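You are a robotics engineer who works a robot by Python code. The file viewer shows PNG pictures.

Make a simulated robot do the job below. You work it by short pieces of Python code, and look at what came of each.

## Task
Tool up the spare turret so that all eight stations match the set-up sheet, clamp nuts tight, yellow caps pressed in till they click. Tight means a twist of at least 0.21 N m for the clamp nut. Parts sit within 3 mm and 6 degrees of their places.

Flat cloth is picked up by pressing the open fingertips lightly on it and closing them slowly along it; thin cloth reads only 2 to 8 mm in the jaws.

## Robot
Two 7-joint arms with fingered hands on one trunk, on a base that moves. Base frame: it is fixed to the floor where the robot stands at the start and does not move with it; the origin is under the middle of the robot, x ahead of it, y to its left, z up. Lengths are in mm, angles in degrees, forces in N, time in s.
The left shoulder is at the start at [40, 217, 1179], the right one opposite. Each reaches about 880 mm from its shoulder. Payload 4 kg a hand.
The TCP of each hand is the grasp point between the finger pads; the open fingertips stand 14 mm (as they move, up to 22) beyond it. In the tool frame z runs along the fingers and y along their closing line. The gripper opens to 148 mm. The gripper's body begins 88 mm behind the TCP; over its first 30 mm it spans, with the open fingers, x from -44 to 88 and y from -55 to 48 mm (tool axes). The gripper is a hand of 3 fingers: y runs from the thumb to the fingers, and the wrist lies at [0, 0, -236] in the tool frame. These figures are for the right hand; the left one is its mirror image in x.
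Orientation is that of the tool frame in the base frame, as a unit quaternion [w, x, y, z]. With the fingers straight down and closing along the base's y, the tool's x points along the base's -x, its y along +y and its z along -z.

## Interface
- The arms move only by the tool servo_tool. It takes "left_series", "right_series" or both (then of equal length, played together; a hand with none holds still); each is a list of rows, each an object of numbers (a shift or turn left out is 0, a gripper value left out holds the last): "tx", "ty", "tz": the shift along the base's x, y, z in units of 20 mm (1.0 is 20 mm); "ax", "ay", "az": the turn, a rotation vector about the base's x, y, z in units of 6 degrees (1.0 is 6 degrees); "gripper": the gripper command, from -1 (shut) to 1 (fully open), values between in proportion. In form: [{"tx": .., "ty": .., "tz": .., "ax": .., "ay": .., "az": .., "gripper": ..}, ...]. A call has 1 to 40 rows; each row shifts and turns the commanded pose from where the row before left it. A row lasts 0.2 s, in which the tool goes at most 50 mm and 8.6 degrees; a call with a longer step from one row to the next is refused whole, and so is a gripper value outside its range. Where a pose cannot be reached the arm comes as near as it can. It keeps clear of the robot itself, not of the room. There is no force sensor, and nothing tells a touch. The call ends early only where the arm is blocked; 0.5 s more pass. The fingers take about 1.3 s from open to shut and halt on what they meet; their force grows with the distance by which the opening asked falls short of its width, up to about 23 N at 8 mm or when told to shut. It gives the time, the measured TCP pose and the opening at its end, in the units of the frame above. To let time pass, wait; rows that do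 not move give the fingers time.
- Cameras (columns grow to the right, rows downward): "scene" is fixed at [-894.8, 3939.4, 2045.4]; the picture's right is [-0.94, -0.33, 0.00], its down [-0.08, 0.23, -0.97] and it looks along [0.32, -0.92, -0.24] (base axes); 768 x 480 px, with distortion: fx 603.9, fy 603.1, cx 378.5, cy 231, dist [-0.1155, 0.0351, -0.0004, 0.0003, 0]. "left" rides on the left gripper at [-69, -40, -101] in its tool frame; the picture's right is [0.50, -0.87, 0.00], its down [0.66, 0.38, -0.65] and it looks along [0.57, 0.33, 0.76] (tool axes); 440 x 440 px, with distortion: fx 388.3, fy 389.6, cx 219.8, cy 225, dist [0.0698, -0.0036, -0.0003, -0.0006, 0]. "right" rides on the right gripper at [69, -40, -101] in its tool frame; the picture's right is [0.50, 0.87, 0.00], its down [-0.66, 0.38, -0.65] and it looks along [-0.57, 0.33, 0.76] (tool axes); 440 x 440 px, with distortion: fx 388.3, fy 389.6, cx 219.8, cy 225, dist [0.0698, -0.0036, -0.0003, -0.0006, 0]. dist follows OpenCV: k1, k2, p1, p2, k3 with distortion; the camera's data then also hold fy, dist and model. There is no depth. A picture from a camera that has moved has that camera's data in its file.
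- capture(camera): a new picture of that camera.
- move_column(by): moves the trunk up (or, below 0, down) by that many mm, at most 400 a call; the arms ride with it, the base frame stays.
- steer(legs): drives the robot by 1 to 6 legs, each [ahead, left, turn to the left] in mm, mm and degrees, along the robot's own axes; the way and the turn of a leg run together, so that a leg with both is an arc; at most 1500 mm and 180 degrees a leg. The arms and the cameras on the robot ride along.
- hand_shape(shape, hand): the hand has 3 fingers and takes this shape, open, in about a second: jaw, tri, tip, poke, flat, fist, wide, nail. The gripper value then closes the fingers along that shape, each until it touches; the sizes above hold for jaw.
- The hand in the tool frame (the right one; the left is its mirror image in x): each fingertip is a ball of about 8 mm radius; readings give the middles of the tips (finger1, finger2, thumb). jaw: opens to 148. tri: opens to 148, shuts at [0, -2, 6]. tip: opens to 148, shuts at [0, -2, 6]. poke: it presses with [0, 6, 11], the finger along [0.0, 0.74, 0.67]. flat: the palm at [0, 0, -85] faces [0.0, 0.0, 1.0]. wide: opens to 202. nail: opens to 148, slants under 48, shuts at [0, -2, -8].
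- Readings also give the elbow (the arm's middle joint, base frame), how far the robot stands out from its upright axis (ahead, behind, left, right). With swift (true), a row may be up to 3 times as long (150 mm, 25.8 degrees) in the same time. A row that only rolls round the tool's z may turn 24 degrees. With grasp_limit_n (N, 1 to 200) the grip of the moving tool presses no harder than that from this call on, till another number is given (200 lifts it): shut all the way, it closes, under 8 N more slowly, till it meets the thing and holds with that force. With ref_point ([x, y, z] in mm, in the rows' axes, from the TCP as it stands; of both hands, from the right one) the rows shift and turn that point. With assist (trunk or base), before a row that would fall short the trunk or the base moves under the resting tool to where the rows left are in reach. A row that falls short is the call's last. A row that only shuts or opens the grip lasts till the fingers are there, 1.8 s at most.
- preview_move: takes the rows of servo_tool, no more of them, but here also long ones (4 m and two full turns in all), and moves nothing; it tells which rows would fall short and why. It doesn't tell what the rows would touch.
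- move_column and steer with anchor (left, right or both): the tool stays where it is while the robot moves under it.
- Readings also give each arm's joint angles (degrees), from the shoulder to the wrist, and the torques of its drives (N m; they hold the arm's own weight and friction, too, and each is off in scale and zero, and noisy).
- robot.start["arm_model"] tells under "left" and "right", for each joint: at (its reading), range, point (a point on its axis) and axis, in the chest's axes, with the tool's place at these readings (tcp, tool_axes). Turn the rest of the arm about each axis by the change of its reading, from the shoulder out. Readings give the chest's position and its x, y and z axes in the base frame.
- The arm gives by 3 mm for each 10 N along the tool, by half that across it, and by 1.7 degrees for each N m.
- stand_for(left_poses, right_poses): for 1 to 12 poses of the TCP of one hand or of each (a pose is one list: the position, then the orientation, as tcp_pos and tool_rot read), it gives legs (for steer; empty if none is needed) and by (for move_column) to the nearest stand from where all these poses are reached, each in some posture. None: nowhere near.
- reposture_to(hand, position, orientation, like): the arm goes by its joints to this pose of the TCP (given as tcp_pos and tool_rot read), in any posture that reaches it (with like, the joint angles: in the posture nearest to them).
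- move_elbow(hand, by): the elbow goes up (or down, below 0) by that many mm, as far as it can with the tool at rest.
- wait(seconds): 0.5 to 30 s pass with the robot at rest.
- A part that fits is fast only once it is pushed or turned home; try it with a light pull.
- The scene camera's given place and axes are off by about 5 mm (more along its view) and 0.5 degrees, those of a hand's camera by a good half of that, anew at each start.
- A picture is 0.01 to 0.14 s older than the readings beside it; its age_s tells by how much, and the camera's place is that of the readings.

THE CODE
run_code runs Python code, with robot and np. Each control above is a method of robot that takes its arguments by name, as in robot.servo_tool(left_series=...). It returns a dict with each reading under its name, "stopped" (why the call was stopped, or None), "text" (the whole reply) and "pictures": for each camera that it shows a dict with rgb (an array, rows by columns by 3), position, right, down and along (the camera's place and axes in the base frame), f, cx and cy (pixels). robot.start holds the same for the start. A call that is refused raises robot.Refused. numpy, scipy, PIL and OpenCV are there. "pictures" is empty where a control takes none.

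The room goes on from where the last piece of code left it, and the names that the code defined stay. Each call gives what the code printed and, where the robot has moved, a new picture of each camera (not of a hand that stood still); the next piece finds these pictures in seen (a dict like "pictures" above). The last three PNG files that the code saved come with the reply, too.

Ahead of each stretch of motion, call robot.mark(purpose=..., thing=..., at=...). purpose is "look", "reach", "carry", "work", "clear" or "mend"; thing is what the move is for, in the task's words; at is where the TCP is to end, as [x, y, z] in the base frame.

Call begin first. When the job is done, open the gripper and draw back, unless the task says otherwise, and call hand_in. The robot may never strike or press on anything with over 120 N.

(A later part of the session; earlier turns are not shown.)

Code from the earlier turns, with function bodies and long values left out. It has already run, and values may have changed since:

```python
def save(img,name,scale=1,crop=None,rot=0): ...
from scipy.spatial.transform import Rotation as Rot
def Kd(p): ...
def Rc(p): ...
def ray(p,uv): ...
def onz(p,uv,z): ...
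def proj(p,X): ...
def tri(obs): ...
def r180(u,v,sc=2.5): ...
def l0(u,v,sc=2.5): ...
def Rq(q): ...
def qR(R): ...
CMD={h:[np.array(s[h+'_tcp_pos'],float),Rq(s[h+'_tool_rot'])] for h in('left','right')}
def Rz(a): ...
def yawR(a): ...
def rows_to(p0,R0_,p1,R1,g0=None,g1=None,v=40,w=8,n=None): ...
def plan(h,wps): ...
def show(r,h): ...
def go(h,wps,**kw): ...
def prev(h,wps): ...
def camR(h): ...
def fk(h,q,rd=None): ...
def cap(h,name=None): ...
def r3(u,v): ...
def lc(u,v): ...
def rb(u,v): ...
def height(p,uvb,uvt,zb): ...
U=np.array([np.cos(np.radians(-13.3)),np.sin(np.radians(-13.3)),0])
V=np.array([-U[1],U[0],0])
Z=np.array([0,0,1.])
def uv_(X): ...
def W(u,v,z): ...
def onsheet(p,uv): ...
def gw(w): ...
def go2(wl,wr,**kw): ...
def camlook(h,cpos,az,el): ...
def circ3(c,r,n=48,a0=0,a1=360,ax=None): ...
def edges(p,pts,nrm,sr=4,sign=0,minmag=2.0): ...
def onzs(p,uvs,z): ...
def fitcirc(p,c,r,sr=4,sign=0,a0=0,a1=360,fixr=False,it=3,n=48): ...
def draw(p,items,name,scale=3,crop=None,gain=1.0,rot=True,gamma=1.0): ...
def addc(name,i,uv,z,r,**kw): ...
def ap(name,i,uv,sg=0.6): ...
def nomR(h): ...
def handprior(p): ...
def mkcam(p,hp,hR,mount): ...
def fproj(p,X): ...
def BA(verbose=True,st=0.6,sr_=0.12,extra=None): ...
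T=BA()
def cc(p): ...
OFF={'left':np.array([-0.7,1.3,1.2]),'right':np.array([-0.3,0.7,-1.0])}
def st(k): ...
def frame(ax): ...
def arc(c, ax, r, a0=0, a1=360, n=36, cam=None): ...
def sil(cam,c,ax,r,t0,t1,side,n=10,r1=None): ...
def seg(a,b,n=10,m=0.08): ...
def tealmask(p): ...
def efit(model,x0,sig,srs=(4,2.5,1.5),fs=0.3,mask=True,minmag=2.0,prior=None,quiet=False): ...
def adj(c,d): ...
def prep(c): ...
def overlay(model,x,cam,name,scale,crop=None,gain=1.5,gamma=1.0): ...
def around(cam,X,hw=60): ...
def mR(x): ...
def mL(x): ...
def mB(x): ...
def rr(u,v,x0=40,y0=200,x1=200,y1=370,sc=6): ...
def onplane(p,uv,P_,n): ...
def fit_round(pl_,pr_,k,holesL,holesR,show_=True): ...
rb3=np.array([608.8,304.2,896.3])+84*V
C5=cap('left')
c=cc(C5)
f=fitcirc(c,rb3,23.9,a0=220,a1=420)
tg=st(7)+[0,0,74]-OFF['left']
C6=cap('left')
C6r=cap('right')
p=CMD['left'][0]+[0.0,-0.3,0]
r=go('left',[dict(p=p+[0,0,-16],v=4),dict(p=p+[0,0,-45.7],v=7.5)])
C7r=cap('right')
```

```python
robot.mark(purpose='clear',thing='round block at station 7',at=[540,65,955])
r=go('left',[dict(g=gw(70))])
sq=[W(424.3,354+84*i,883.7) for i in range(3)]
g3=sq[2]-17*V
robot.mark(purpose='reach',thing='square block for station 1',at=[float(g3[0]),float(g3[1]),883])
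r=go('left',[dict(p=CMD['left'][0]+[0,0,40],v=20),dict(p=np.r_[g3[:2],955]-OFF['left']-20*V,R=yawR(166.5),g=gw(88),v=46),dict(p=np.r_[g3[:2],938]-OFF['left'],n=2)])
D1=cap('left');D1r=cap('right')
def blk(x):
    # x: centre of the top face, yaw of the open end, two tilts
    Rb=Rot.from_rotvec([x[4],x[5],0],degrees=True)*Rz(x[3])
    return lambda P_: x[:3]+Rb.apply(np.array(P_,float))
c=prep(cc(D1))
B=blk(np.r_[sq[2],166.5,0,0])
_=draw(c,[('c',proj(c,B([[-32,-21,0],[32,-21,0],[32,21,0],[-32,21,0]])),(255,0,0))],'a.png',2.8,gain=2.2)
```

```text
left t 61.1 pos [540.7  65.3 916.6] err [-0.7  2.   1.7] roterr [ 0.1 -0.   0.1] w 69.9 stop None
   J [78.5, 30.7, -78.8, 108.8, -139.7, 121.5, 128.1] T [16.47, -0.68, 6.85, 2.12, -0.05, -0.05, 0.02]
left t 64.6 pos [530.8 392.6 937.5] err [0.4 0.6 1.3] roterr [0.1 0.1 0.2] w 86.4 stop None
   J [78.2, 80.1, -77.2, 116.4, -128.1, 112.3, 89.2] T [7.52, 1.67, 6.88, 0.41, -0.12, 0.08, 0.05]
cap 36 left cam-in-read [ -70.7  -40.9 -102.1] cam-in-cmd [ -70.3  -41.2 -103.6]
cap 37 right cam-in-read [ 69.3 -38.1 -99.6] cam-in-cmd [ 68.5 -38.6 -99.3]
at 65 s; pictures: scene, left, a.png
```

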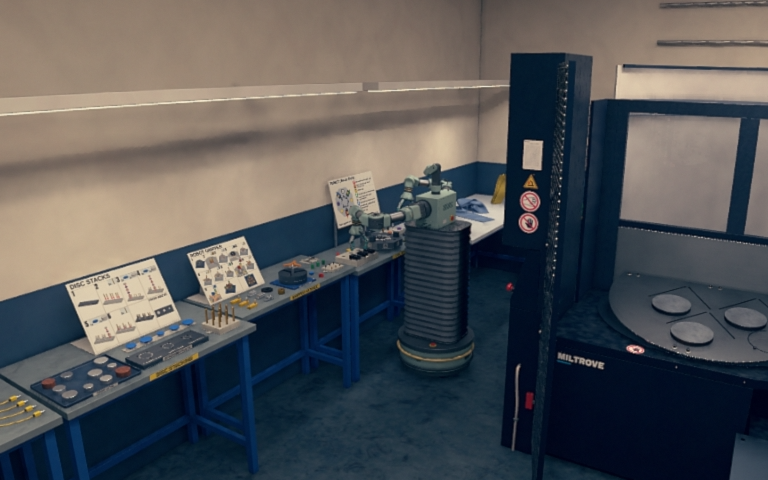

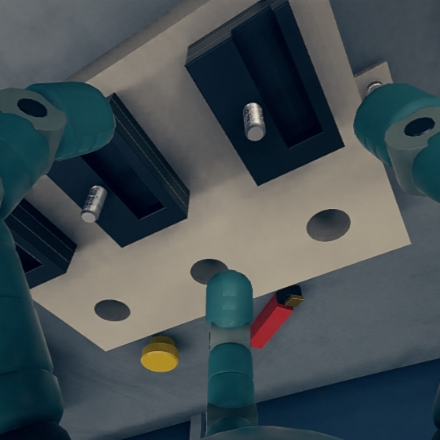

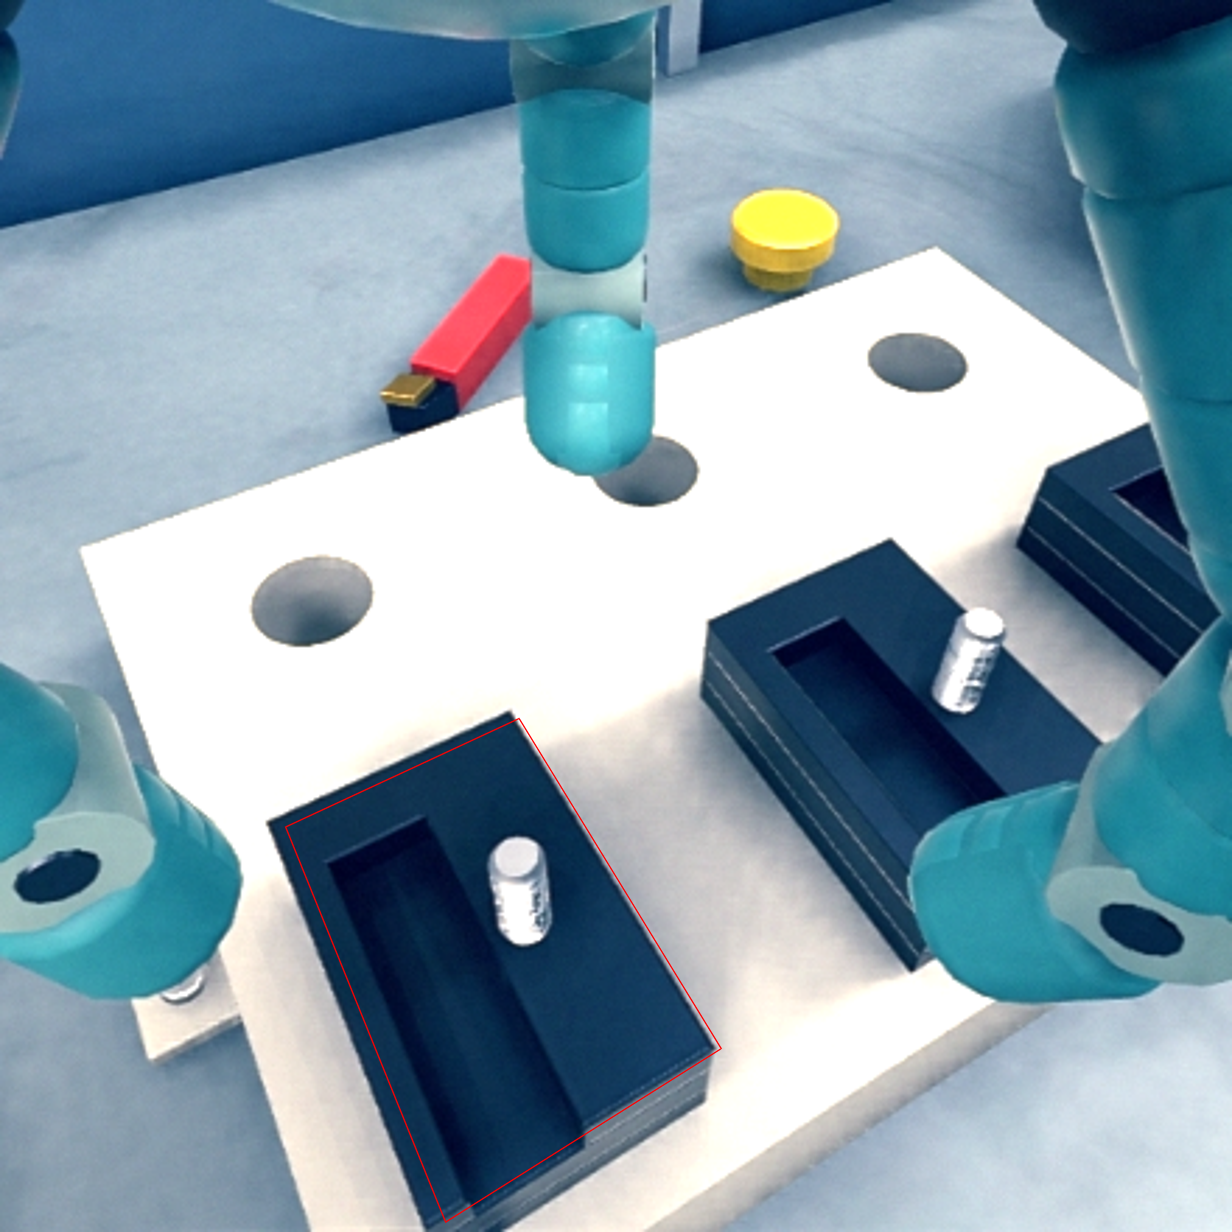

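```python
def r28(u,v): return r180(u,v,2.8)
for n,uv in [('rl',(268,822)),('rr',(511,711)),('fr',(713,1044)),('slot rl',(325,863)),('slot rr',(426,817)),('slot fr',(585,1124)),('slot fl',(465,1203)),('2rl',(707,622)),('2rr',(891,539)),('2slot rl',(770,651)),('2slot rr',(845,617))]:
    print(n,uv_(onz(c,r28(*uv),883.7)))
print('h',[uv_(x) for x in height(c,r28(706,1105),r28(713,1044),860)],[uv_(x) for x in height(c,r28(701,694),r28(707,622),860)])
print('stud',uv_(onz(c,r28(519,858),904.4)),uv_(onz(c,r28(525,924),883.7)),uv_(onz(c,r28(983,624),904.4)))
print('slot depth',[uv_(x) for x in height(c,r28(845,617),r28(840,650),883.7)])
for i,uv in enumerate([(312,601),(917,362)]):
    f=fitcirc(c,onz(c,r28(*uv),860),13);print(uv_(f['c']),f['r'])
print(uv_(c['hp']))
_=draw(c,[],'a.png',6,crop=(170,0,360,200),gain=3)
```

```text
rl [458.7 545.  883.7]
rr [458.4 501.4 883.7]
fr [393.3 501.8 883.7]
slot rl [447.1 539.6 883.7]
slot rr [446.6 522.7 883.7]
slot fr [393.3 522.4 883.7]
slot fl [393.  540.1 883.7]
2rl [458.  460.4 883.7]
2rr [457.6 416.9 883.7]
2slot rl [446.4 454.2 883.7]
2slot rr [446.  437.3 883.7]
h [array([392.2, 502. , 860. ]), array([392.6, 502.5, 886.5])] [array([458.3, 460. , 860. ]), array([458.4, 460.2, 883.2])]
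stud [422.1 516.4 904.4] [422.2 516.9 883.7] [421.7 432.4 904.4]
slot depth [array([446. , 437.3, 883.7]), array([445.6, 436.9, 873.9])]
[522.5 520.1 860. ] 13.134884312564404
[521.1 350.8 860. ] 12.99311209433896
[425.3 504.6 938. ]
at 65 s; pictures: a.png
```

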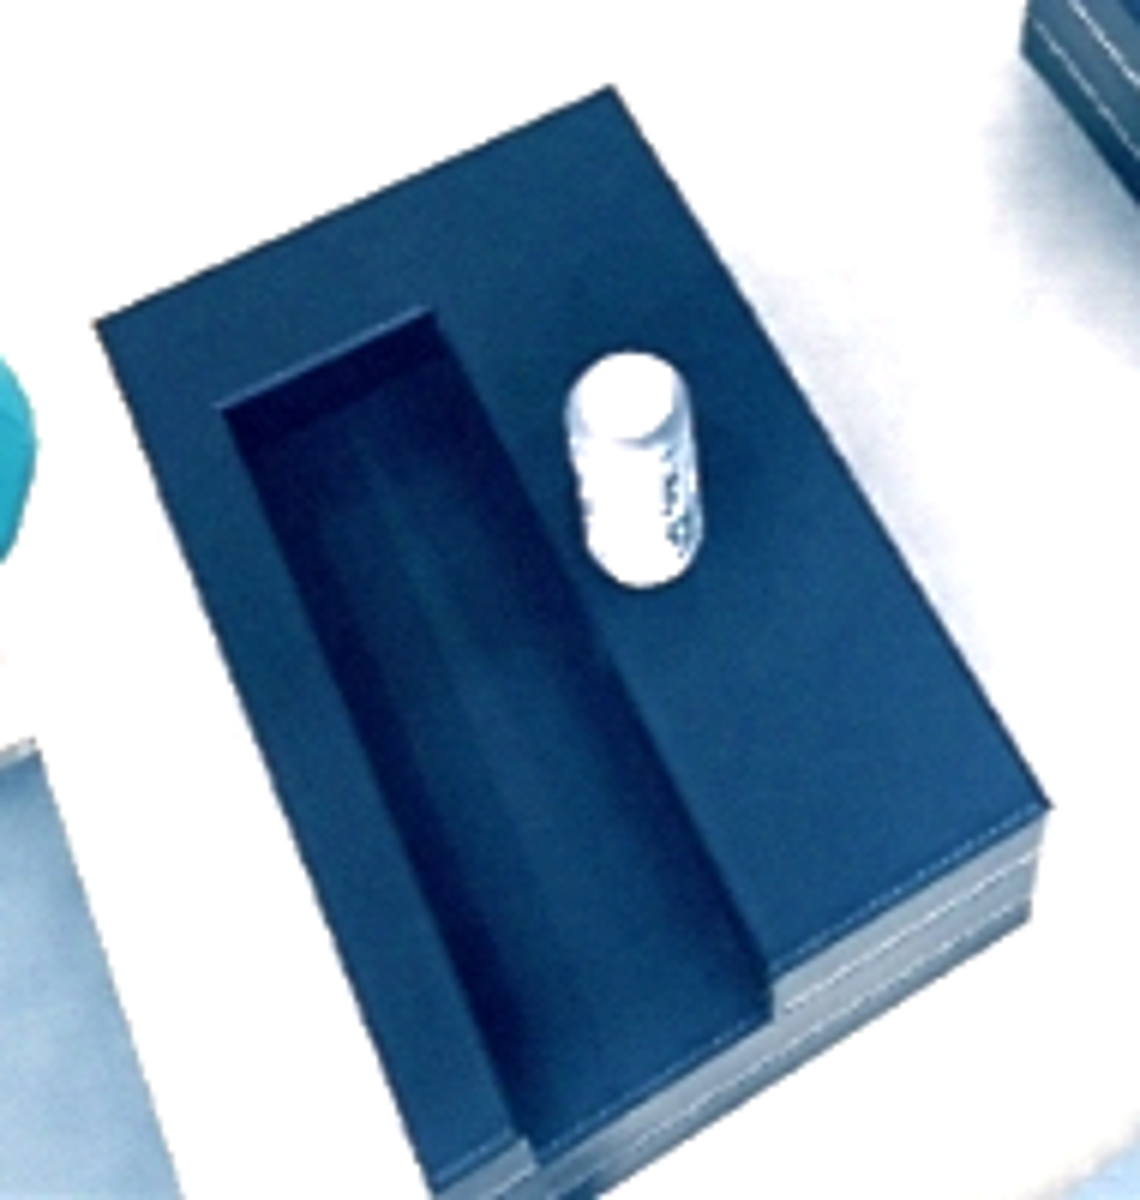

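```python
p=CMD['left'][0]+1.5*V+0.5*U;p[2]=881.5
r=go('left',[dict(p=p,v=14,g=gw(93))]);print(r['left_fingertips'])
D2=cap('left')
r=go('left',[dict(g=-1)]);print(r['left_fingertips'])
D3=cap('left');D3r=cap('right')
_=draw(D2,[],'a.png',2.5,gain=2);_=draw(D3,[],'b.png',2.5,gain=2);_=draw(D3r,[],'c.png',9,crop=around(cc(D3r),sq[2],50),gain=1.5)
```

```text
left t 65.8 pos [532.2 394.9 882.8] err [1.  1.5 1.3] roterr [0.1 0.2 0.2] w 90.9 stop None
   J [70.5, 79.4, -78.8, 115.0, -128.2, 101.6, 94.0] T [7.34, 3.76, 6.86, 1.66, -0.12, -0.13, 0.04]
[[-46.4, 26.4, 6.0], [45.9, 27.2, 6.4], [-0.5, -54.4, 5.0]]
cap 38 left cam-in-read [ -70.4  -40.1 -102.6] cam-in-cmd [ -69.5  -41.4 -104.3]
left t 69.3 pos [531.5 394.3 883.9] err [0.3 0.9 2.4] roterr [0.1 0.1 0.1] w 48.7 stop None
   J [70.4, 79.5, -78.8, 115.1, -128.2, 101.4, 94.0] T [7.95, 4.72, 6.66, 1.12, -0.31, 0.18, 0.11]
[[-19.0, 12.1, 6.2], [11.7, 8.5, 8.4], [-0.4, -49.3, 4.4]]
cap 39 left cam-in-read [ -69.9  -40.2 -101.6] cam-in-cmd [ -69.7  -40.9 -104.2]
cap 40 right cam-in-read [ 69.3 -38.1 -99.6] cam-in-cmd [ 68.8 -38.8 -99.2]
at 69 s; pictures: scene, left, a.png, b.png, c.png
```

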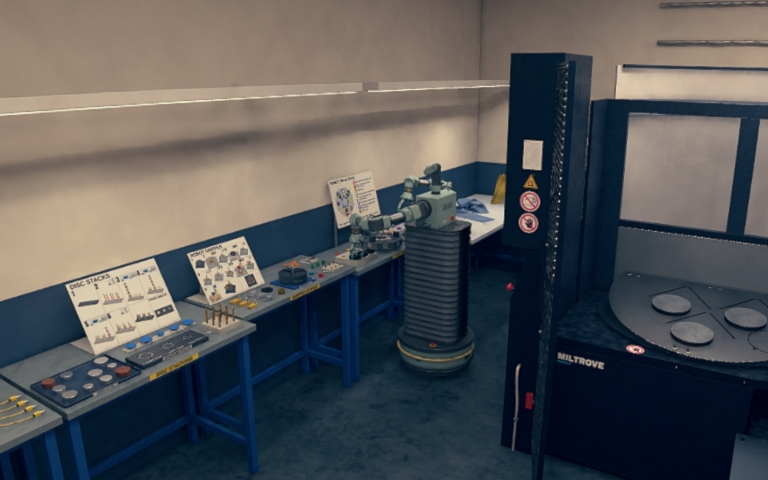

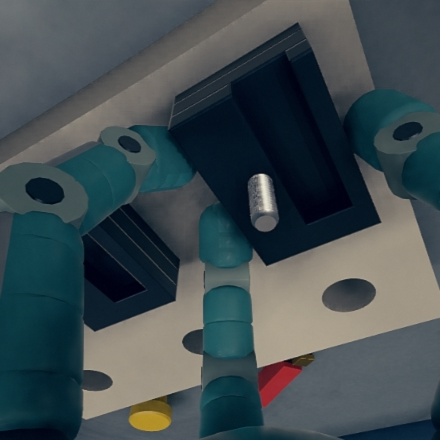

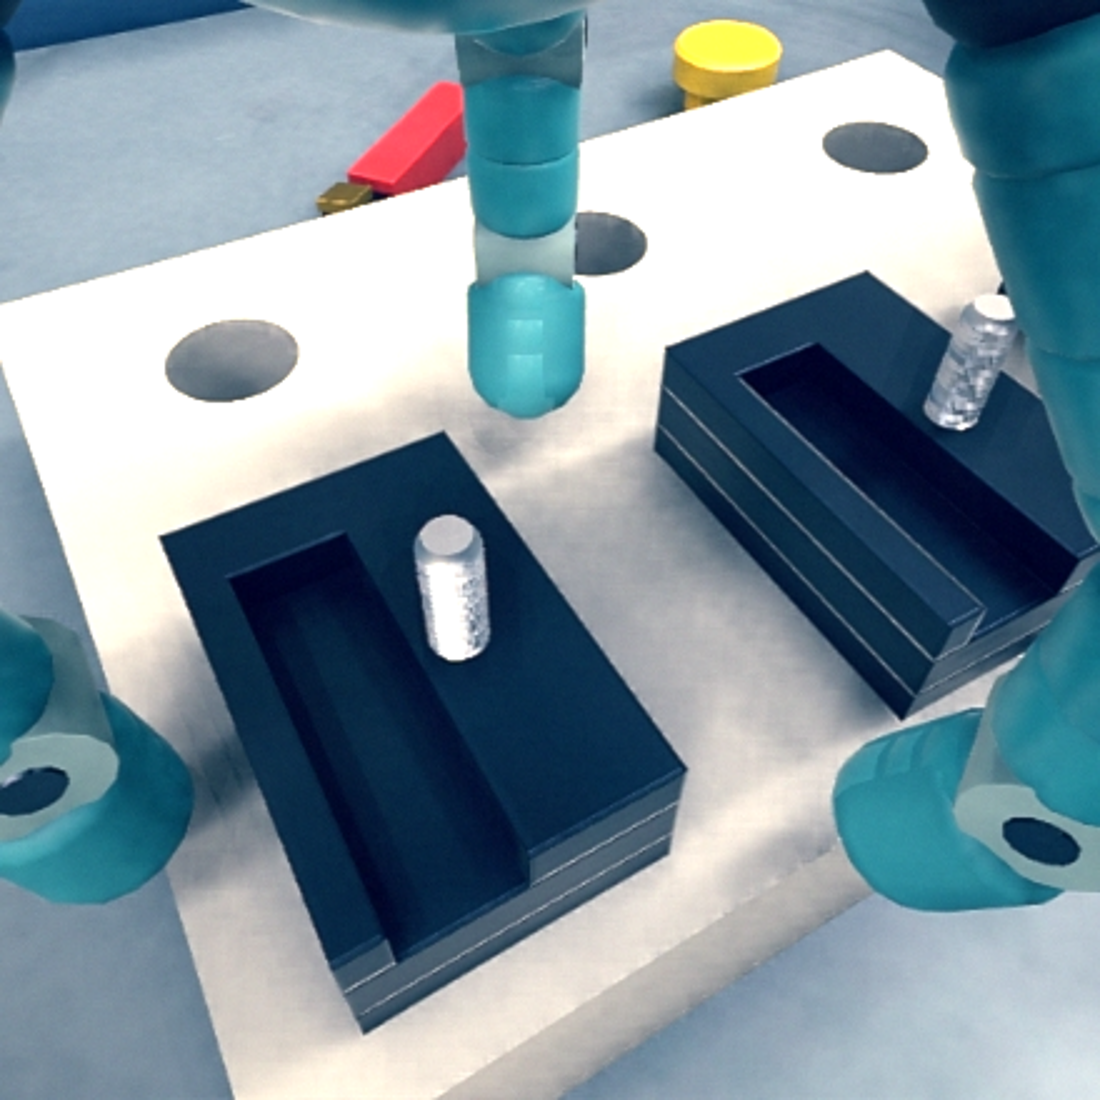

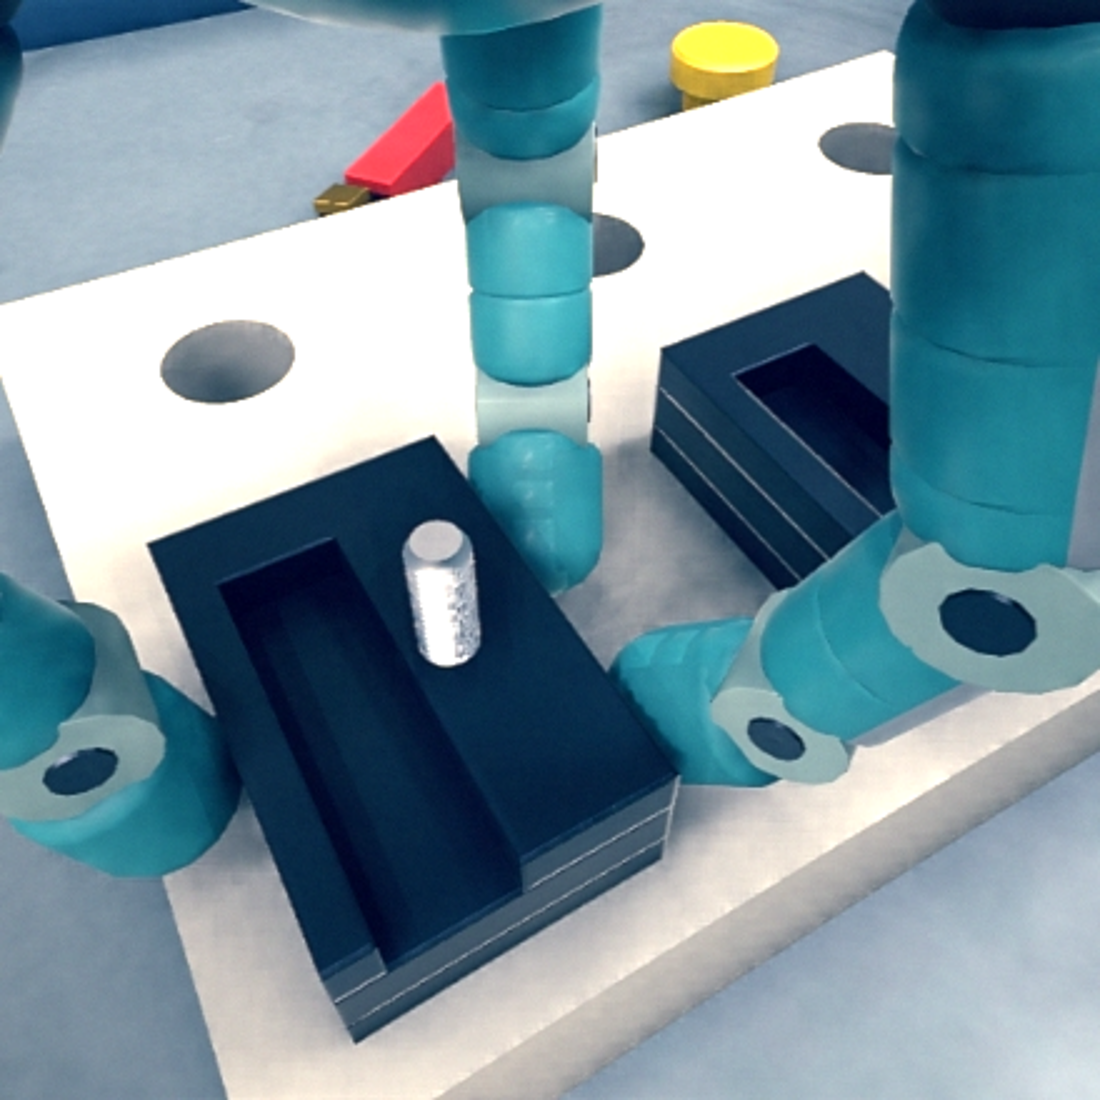

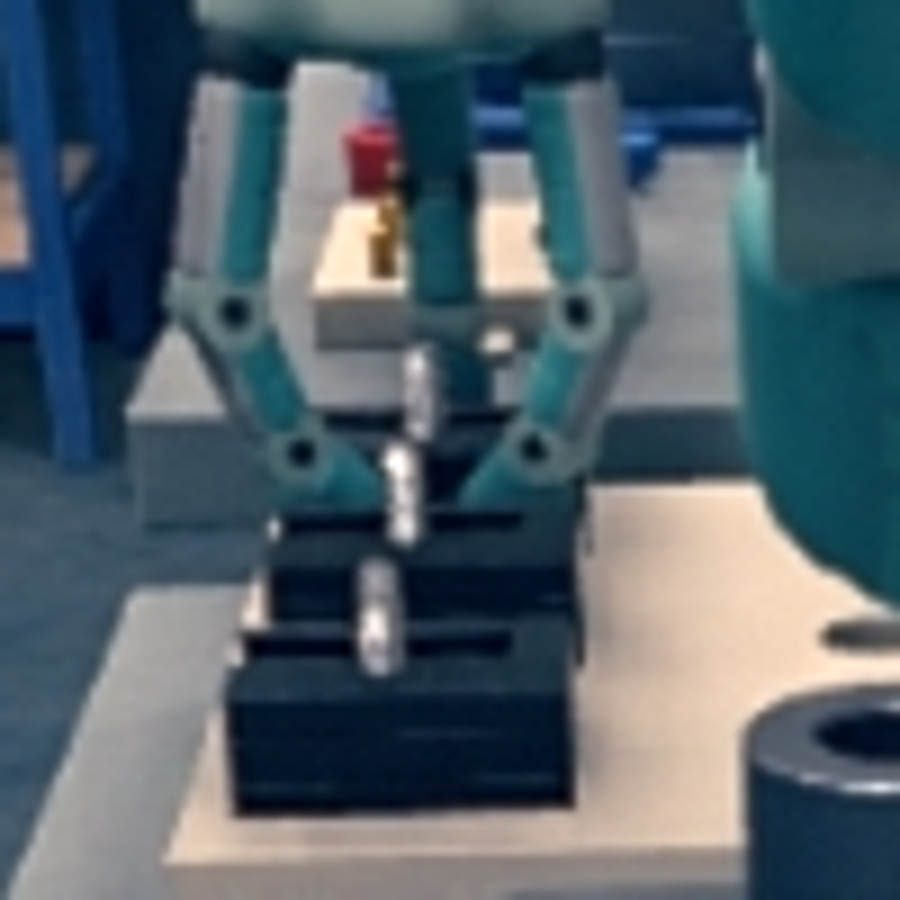

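```python
robot.mark(purpose='carry',thing='square block to station 1',at=[401,-34,911])
p=CMD['left'][0].copy()
r=go('left',[dict(p=p+[0,0,20],v=5)]);print(r['left_fingertips'])
D4=cap('left');D4r=cap('right')
_=draw(D4,[],'b.png',2.5,gain=2);_=draw(D4r,[],'c.png',9,crop=around(cc(D3r),sq[2],50),gain=1.5)
```

```text
left t 70.6 pos [531.5 395.3 903.8] err [0.3 1.9 2.3] roterr [-0.1  0.1  0.2] w 44.1 stop None
   J [72.8, 80.1, -77.5, 115.7, -127.8, 105.3, 92.0] T [10.48, 3.12, 8.77, 0.88, -0.39, 0.03, 0.0]
[[-7.5, 8.4, 1.3], [3.0, 7.9, 3.8], [0.2, -45.5, 5.5]]
cap 41 left cam-in-read [ -69.3  -39.9 -101.9] cam-in-cmd [ -69.4  -41.9 -104.2]
cap 42 right cam-in-read [ 69.3 -38.  -99.7] cam-in-cmd [ 68.  -38.5 -99.3]
at 71 s; pictures: scene, left, b.png, c.png
```

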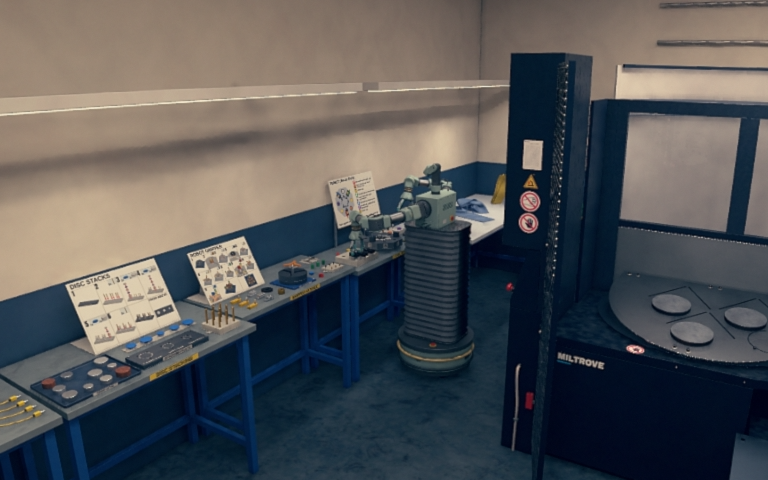

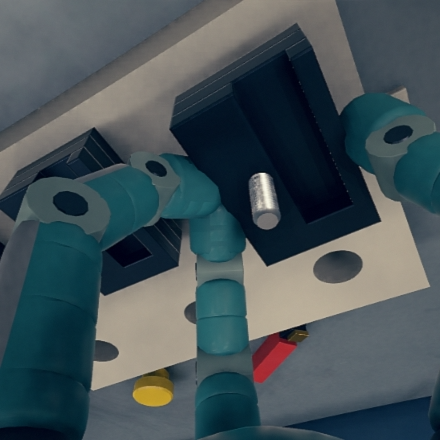

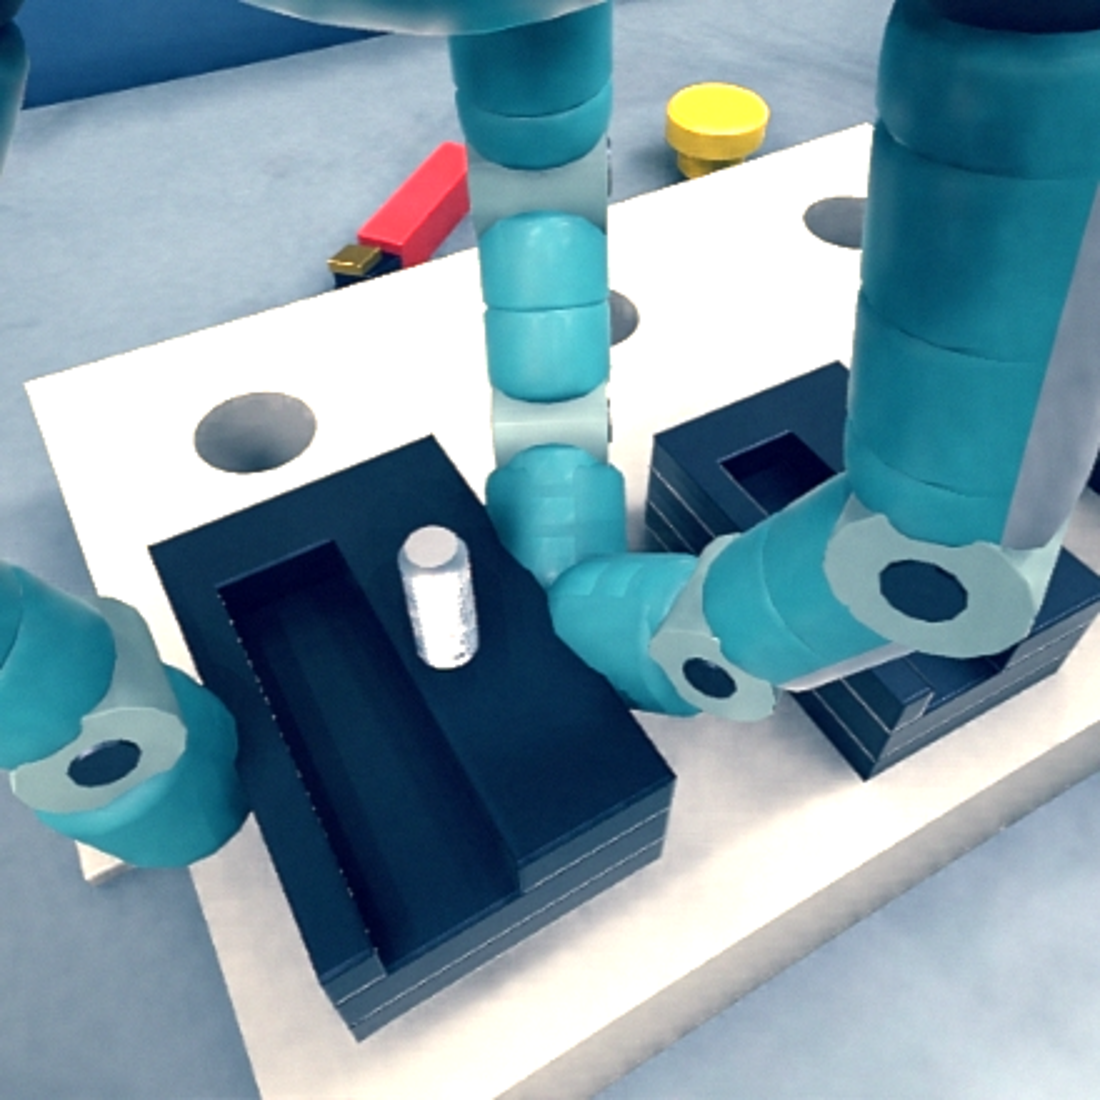

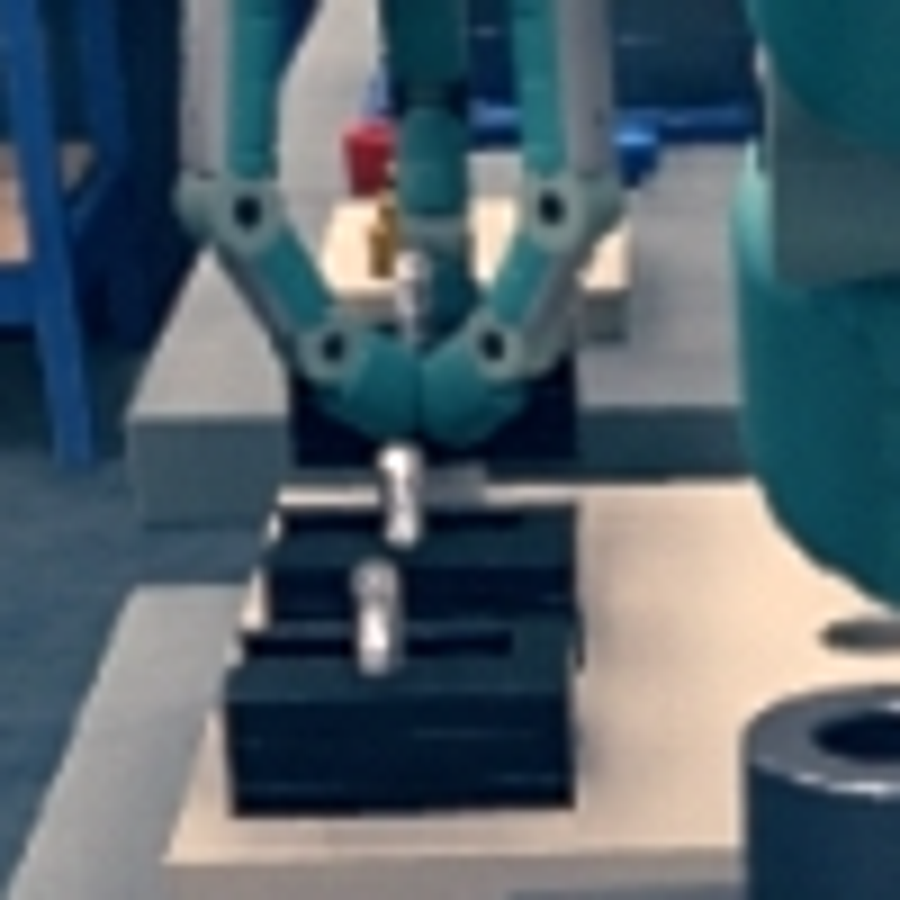

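```python
r=go('left',[dict(p=p+[0,0,42],v=6),dict(p=p+[0,0,96],v=18)]);print(r['left_fingertips'])
D5=cap('left');D5r=cap('right')
_=draw(D5,[],'b.png',2.5,gain=2);_=draw(D5r,[],'c.png',9,crop=around(cc(D3r),sq[2]+[0,0,70],50),gain=1.5)
```

```text
left t 72.6 pos [532.5 395.1 979.3] err [1.3 1.7 1.8] roterr [0.  0.1 0.2] w 43.7 stop None
   J [82.5, 79.8, -73.8, 115.7, -129.4, 121.9, 83.8] T [10.31, 0.72, 8.87, 0.28, -0.2, 0.09, 0.02]
[[-8.1, 8.3, 2.0], [3.0, 7.9, 3.8], [-0.2, -44.9, 5.7]]
cap 43 left cam-in-read [ -69.5  -39.6 -101.4] cam-in-cmd [ -68.6  -41.3 -103.3]
cap 44 right cam-in-read [ 69.4 -38.5 -99.1] cam-in-cmd [ 68.1 -38.8 -98.6]
at 73 s; pictures: scene, left, b.png, c.png
```

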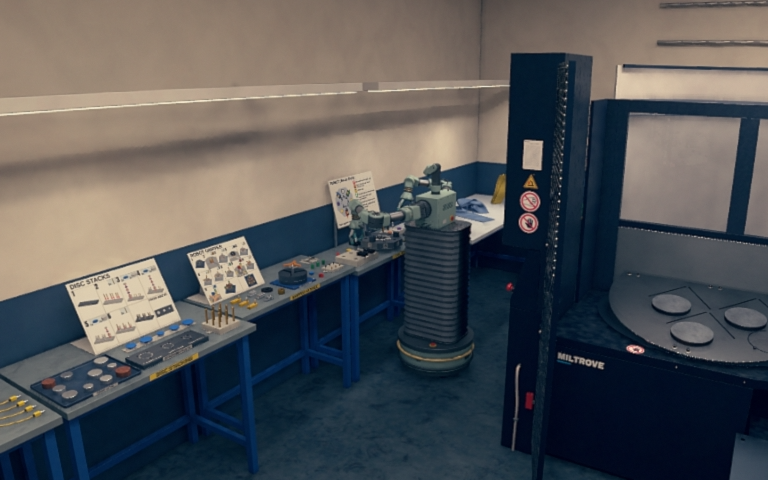

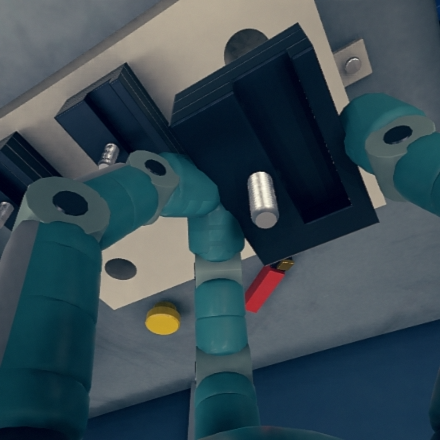

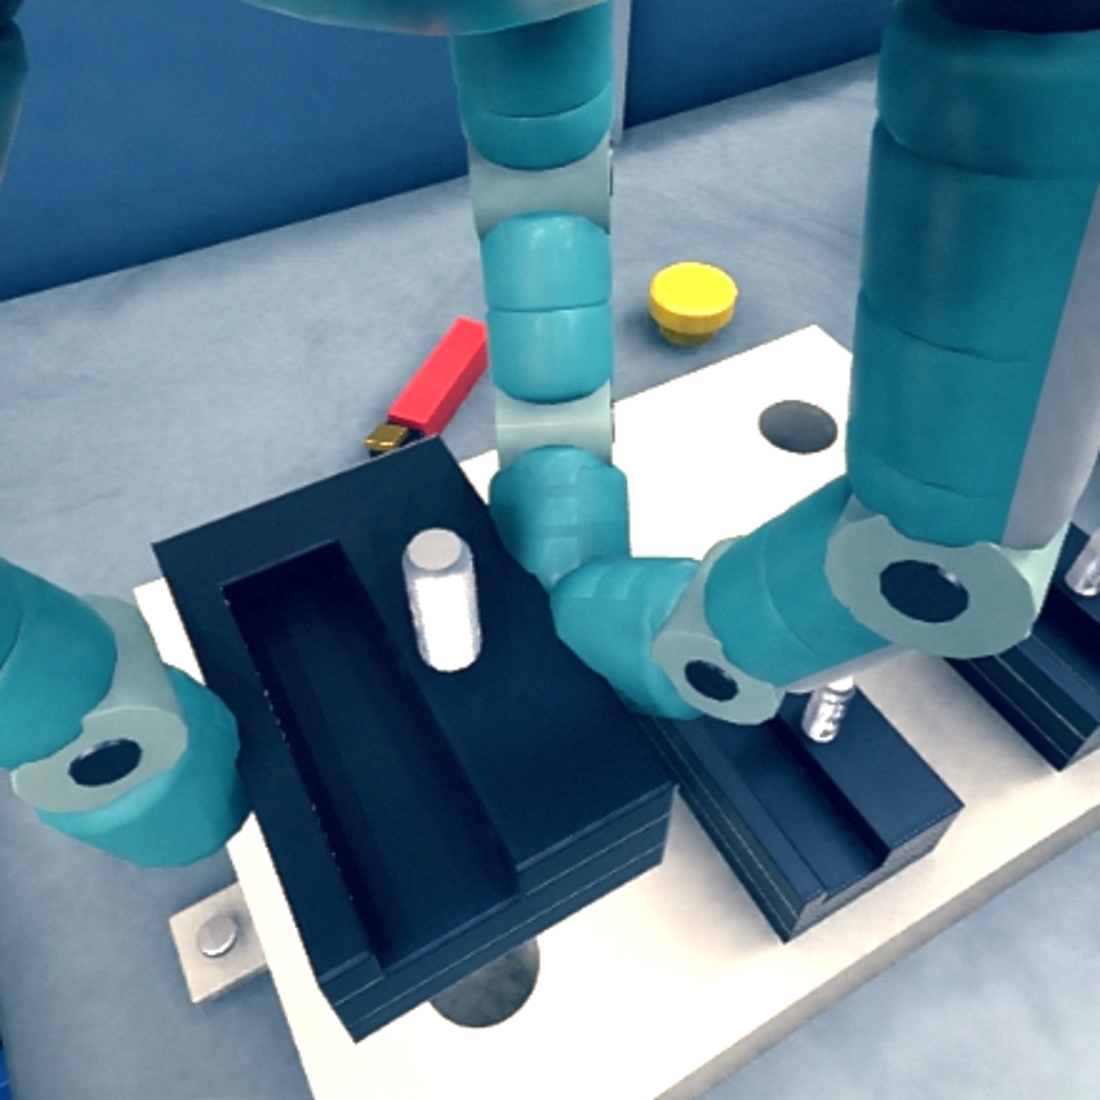

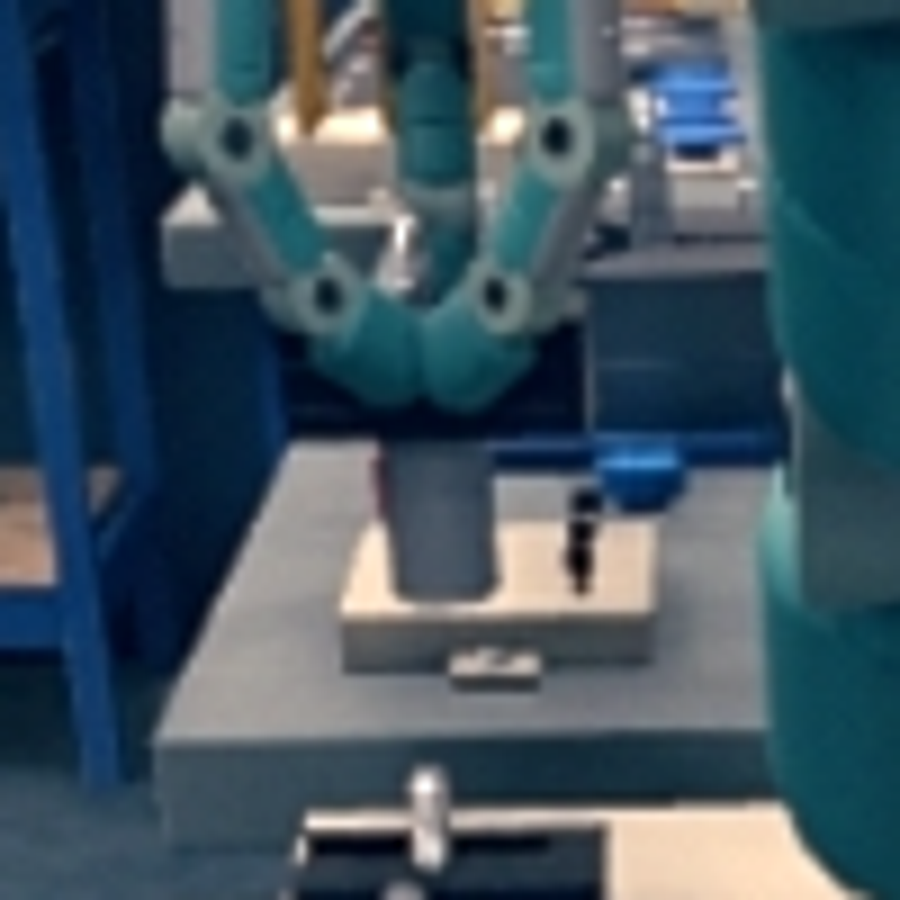

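```python
c=prep(cc(D5))
f=fitcirc(c,onz(c,r180(482,972),860),13,a0=90,a1=230);print('rack hole',uv_(f['c']),f['r'],f['res'])
f=fitcirc(c,onz(c,r180(798,426),860),13);print('rb1 hole',uv_(f['c']),f['r'],f['res'])
BD=dict(x0=-32.5,x1=32.5,y0=-24.8,y1=18.5,H=24,sy0=-19.4,sy1=-2.6,sx=-20.7,stx=3.4,sty=3.6,sth=20.7)
def blk_edges(cam,x,D=None,stud=True,slot=True):
    D=D or BD; B=blk(x); x0,x1,y0,y1,H=D['x0'],D['x1'],D['y0'],D['y1'],D['H']
    Rb=Rot.from_rotvec([x[4],x[5],0],degrees=True)*Rz(x[3]); e=Rb.inv().apply(cam['position']-x[:3])
    vis={'x0':e[0]<x0,'x1':e[0]>x1,'y0':e[1]<y0,'y1':e[1]>y1}
    if hasattr(blk_edges,'lock') and id(cam['rgb']) in blk_edges.lock: vis=blk_edges.lock[id(cam['rgb'])]
    else: blk_edges.lock=getattr(blk_edges,'lock',{}); blk_edges.lock[id(cam['rgb'])]=vis
    ends={'x0':([x0,y0],[x0,y1]),'x1':([x1,y0],[x1,y1]),'y0':([x0,y0],[x1,y0]),'y1':([x0,y1],[x1,y1])}
    out=[]
    for k,(a,b) in ends.items():
        z=-H if vis[k] else 0
        if k=='x1' and not vis[k]: a=[x1,D['sy1']]
        out.append((cam,B(seg(a+[z],b+[z],14))))
    for kx,xx in(('x0',x0),('x1',x1)):
        for ky,yy in(('y0',y0),('y1',y1)):
            if vis[kx]!=vis[ky]: out.append((cam,B(seg([xx,yy,0],[xx,yy,-H],6,.15))))
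    if stud:
        s0=B([D['stx'],D['sty'],0]);ax=Rb.apply(Z)
        out+=[(cam,sil(cam,s0,ax,4,3,17,1,6)),(cam,sil(cam,s0,ax,4,3,17,-1,6)),(cam,arc(s0,ax,4,-70,70,8,cam=cam)),(cam,arc(s0+ax*D['sth'],ax,2.8,120,240,6,cam=cam))]
    return out
# block dimensions from the two views before the grasp
ca=prep(cc(D1));cb=prep(cc(D2))
def mD(x):
    D=dict(BD);D.update(x0=-x[4],x1=x[4],y0=-x[5],y1=x[5],H=x[6],stx=x[7],sty=x[8],sth=x[9])
    xb=np.r_[x[:4],0,0]
    return blk_edges(ca,xb,D)+blk_edges(adj(cb,x[10:16]),xb,D)
x,sd=efit(mD,np.r_[W(425.8,523.2,883.7),166.7,32.5,21.7,24,3.4,6.7,20.7,np.zeros(6)],[2,2,.7,1,1,1,1,1,1,1,.8,.8,.8,.15,.15,.15],srs=(6,3,1.5))
print(uv_(x[:3]),x[3:].round(2).tolist())
_=overlay(mD,x,cb,'a.png',4,(150,0,420,280),gain=2)
```

```text
rack hole [423.5 521.  860. ] 13.135910593333769 0.018833779189316502
rb1 hole [521.9 351.1 860. ] 12.943650686697818 0.05896566558160998
  fit n/med [(14, -0.06, 0.06), (11, 0.07, 0.07), (14, -0.08, 0.08), (14, 0.04, 0.12), 0, (6, 0.06, 0.11), (6, 0.11, 0.11), (6, -0.26, 0.26), (8, 0.17, 0.17), (6, 0.34, 0.34), (14, 0.06, 0.06), (14, -0.03, 0.04), (14, -0.01, 0.03), (14, -0.06, 0.11), (6, 0.14, 0.14), (6, 0.04, 0.05), (6, 0.21, 0.21), (6, -0.09, 0.09), (8, -0.11, 0.11), (6, -0.18, 0.21)]
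[425.6 523.6 884.2] [166.33, 32.71, 21.87, 24.43, 2.76, 7.14, 20.13, -0.46, 0.18, 0.1, -0.04, -0.06, 0.03]
at 73 s; pictures: a.png
```

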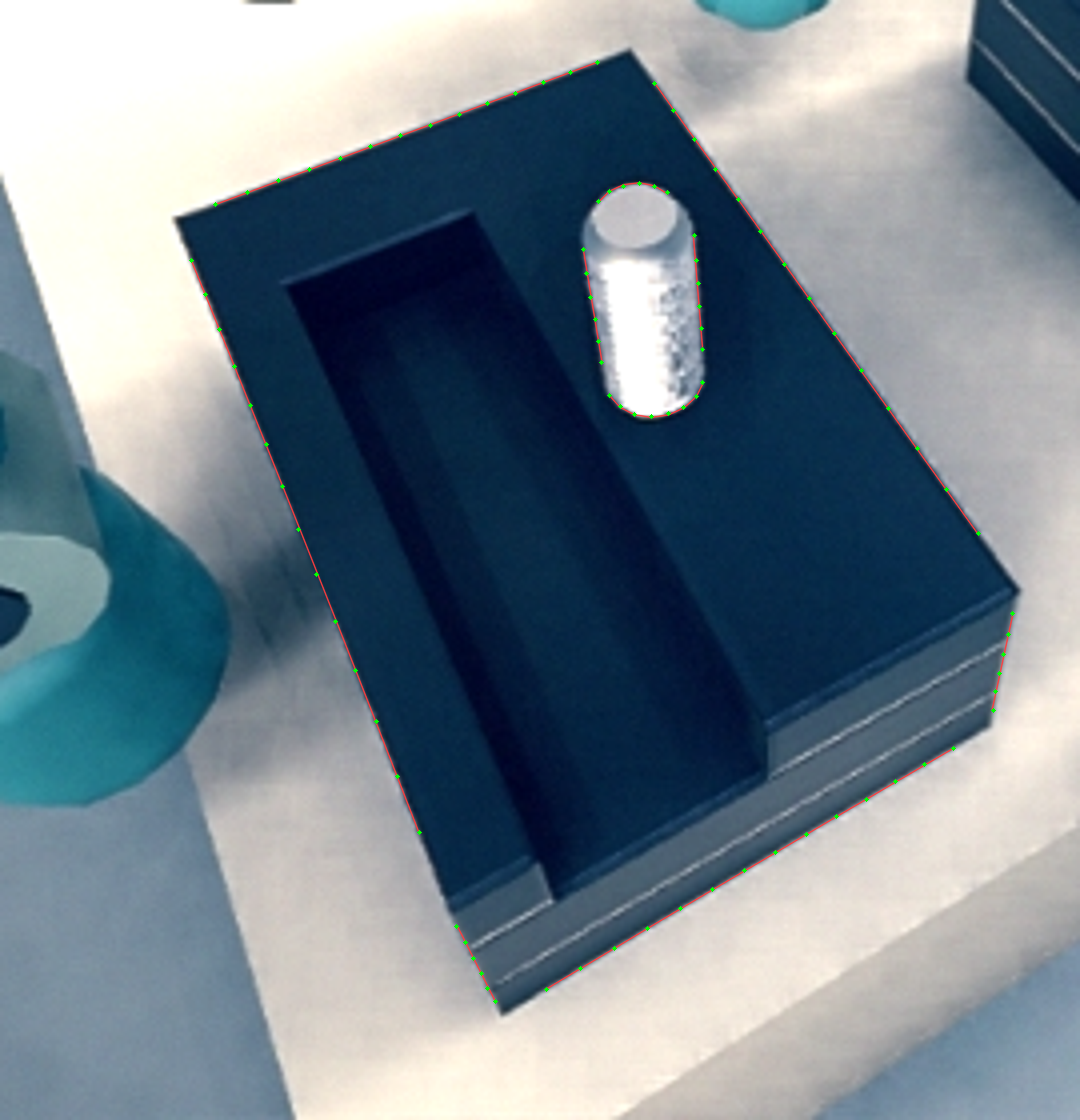

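```python
BD.update(x0=-35.7,x1=29.7,y0=-24.87,y1=18.87,H=24.4,stx=-0.24,sty=4.14,sth=20.1,sy0=-19.1,sy1=-2.0,sx=-24.1)
c=prep(cc(D5))
mH=lambda x: blk_edges(c,x)
x,sd=efit(mH,np.r_[W(422.7,521.3,884.2+96),166.3,0,0],[3,3,2,3,3,3],srs=(7,3,1.5));print(uv_(x[:3]),x[3:].round(2).tolist(),sd.round(2).tolist())
def inhand(c,x):
    Rb=Rot.from_rotvec([x[4],x[5],0],degrees=True)*Rz(x[3]); return c['hR'].inv().apply(x[:3]-c['hp']),c['hR'].inv()*Rb
def fromhand(c,ih):
    Rb=c['hR']*ih[1]; z=Rb.apply(Z); tilt=np.degrees(np.cross(Z,z)); R0_=Rot.from_rotvec(tilt,degrees=True).inv()*Rb
    return np.r_[c['hp']+c['hR'].apply(ih[0]),R0_.as_euler('zyx',degrees=True)[0],tilt[0],tilt[1]]
IH=inhand(c,x);print(IH[0],fromhand(c,IH))
_=overlay(mH,x,c,'a.png',4,(150,0,420,280),gain=2)
def handfor(ih,pos,yaw):
    R=Rz(yaw)*ih[1].inv(); return np.array(pos)-R.apply(ih[0]),R
def stang(k): return T[4]+45*(k-1)
ph,Rh=handfor(IH,st(1)+[0,0,24.4+35+12],stang(1));print(ph,(Rh*CMD['left'][1].inv()).as_rotvec(degrees=True))
_=prev('left',[dict(p=ph+20*V+[0,0,20]-OFF['left'],R=Rh,v=36),dict(p=ph-OFF['left'],n=2)])
```

```text
fit n/med [(13, -0.01, 0.07), (14, -0.04, 0.16), (12, -0.09, 0.12), (5, -0.04, 0.1), (6, 0.09, 0.09), (6, -0.24, 0.29), (6, 0.23, 0.23), (6, -0.16, 0.16), (8, -0.12, 0.12), (6, -0.28, 0.29)]
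[423.2 522.2 979.1] [165.85, -1.1, -0.35] [0.06, 0.03, 0.09, 0.08, 0.17, 0.12]
[ -3.8 -15.4   0.3] [532.  410.8 979.1 165.9  -1.1  -0.4]
[405.2 -33.  959.8] [1.1 0.5 0.7]
14 every row is in reach
left fingertips at the last pose, as now bent (base frame): [[397.0, -39.0, 957.0], [408.0, -42.0, 955.0], [416.0, 11.0, 954.0]]
at 73 s; pictures: scene, a.png
```

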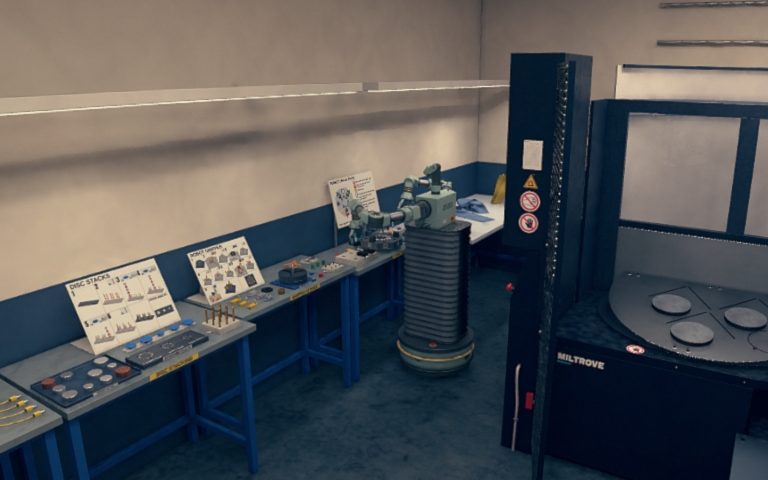

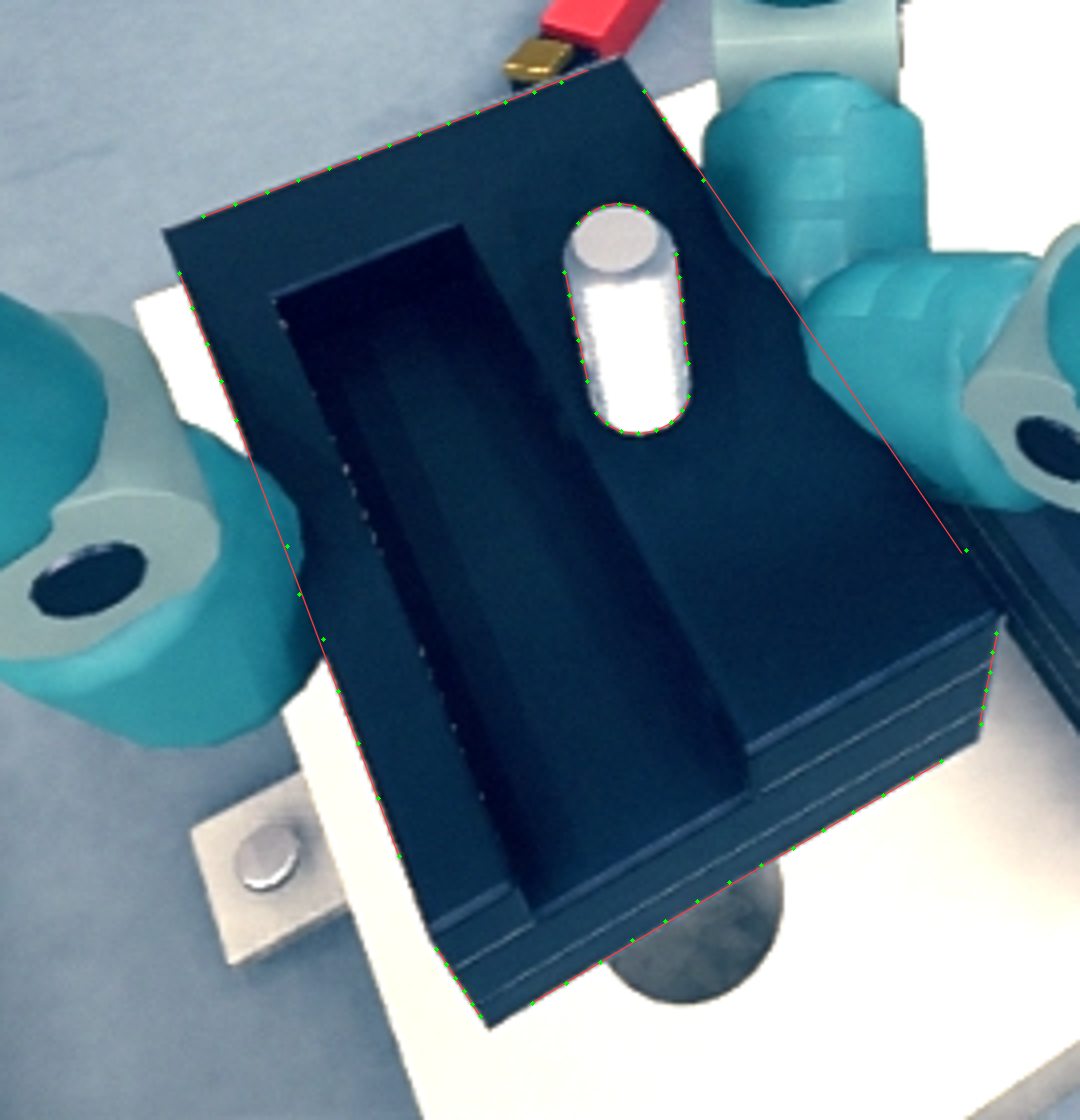

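```python
r=go('left',[dict(p=ph+20*V+[0,0,20]-OFF['left'],R=Rh,v=36),dict(p=ph-OFF['left'],n=2)]);print(r['left_fingertips'])
D6=cap('left');D6r=cap('right')
_=draw(D6,[],'a.png',2.5,gain=2);_=draw(D6r,[],'b.png',8,crop=around(cc(D6r),st(1)+[0,0,35],60),gain=1.5)
```

```text
left t 76.6 pos [405.9 -32.2 959.9] err [-0.6  2.6  1.9] roterr [ 0.1 -0.1  0.1] w 43.7 stop None
   J [81.7, 10.6, -77.6, 119.0, -139.2, 131.4, 150.0] T [17.1, -1.75, 8.23, 1.34, 0.06, 0.2, 0.09]
[[-8.1, 8.3, 2.0], [3.0, 8.4, 3.5], [0.1, -45.8, 5.8]]
cap 45 left cam-in-read [ -68.9  -40.8 -101.1] cam-in-cmd [ -70.2  -42.9 -103. ]
cap 46 right cam-in-read [ 70.4 -39.9 -99.7] cam-in-cmd [ 69.5 -40.4 -99.6]
at 77 s; pictures: scene, left, a.png, b.png
```

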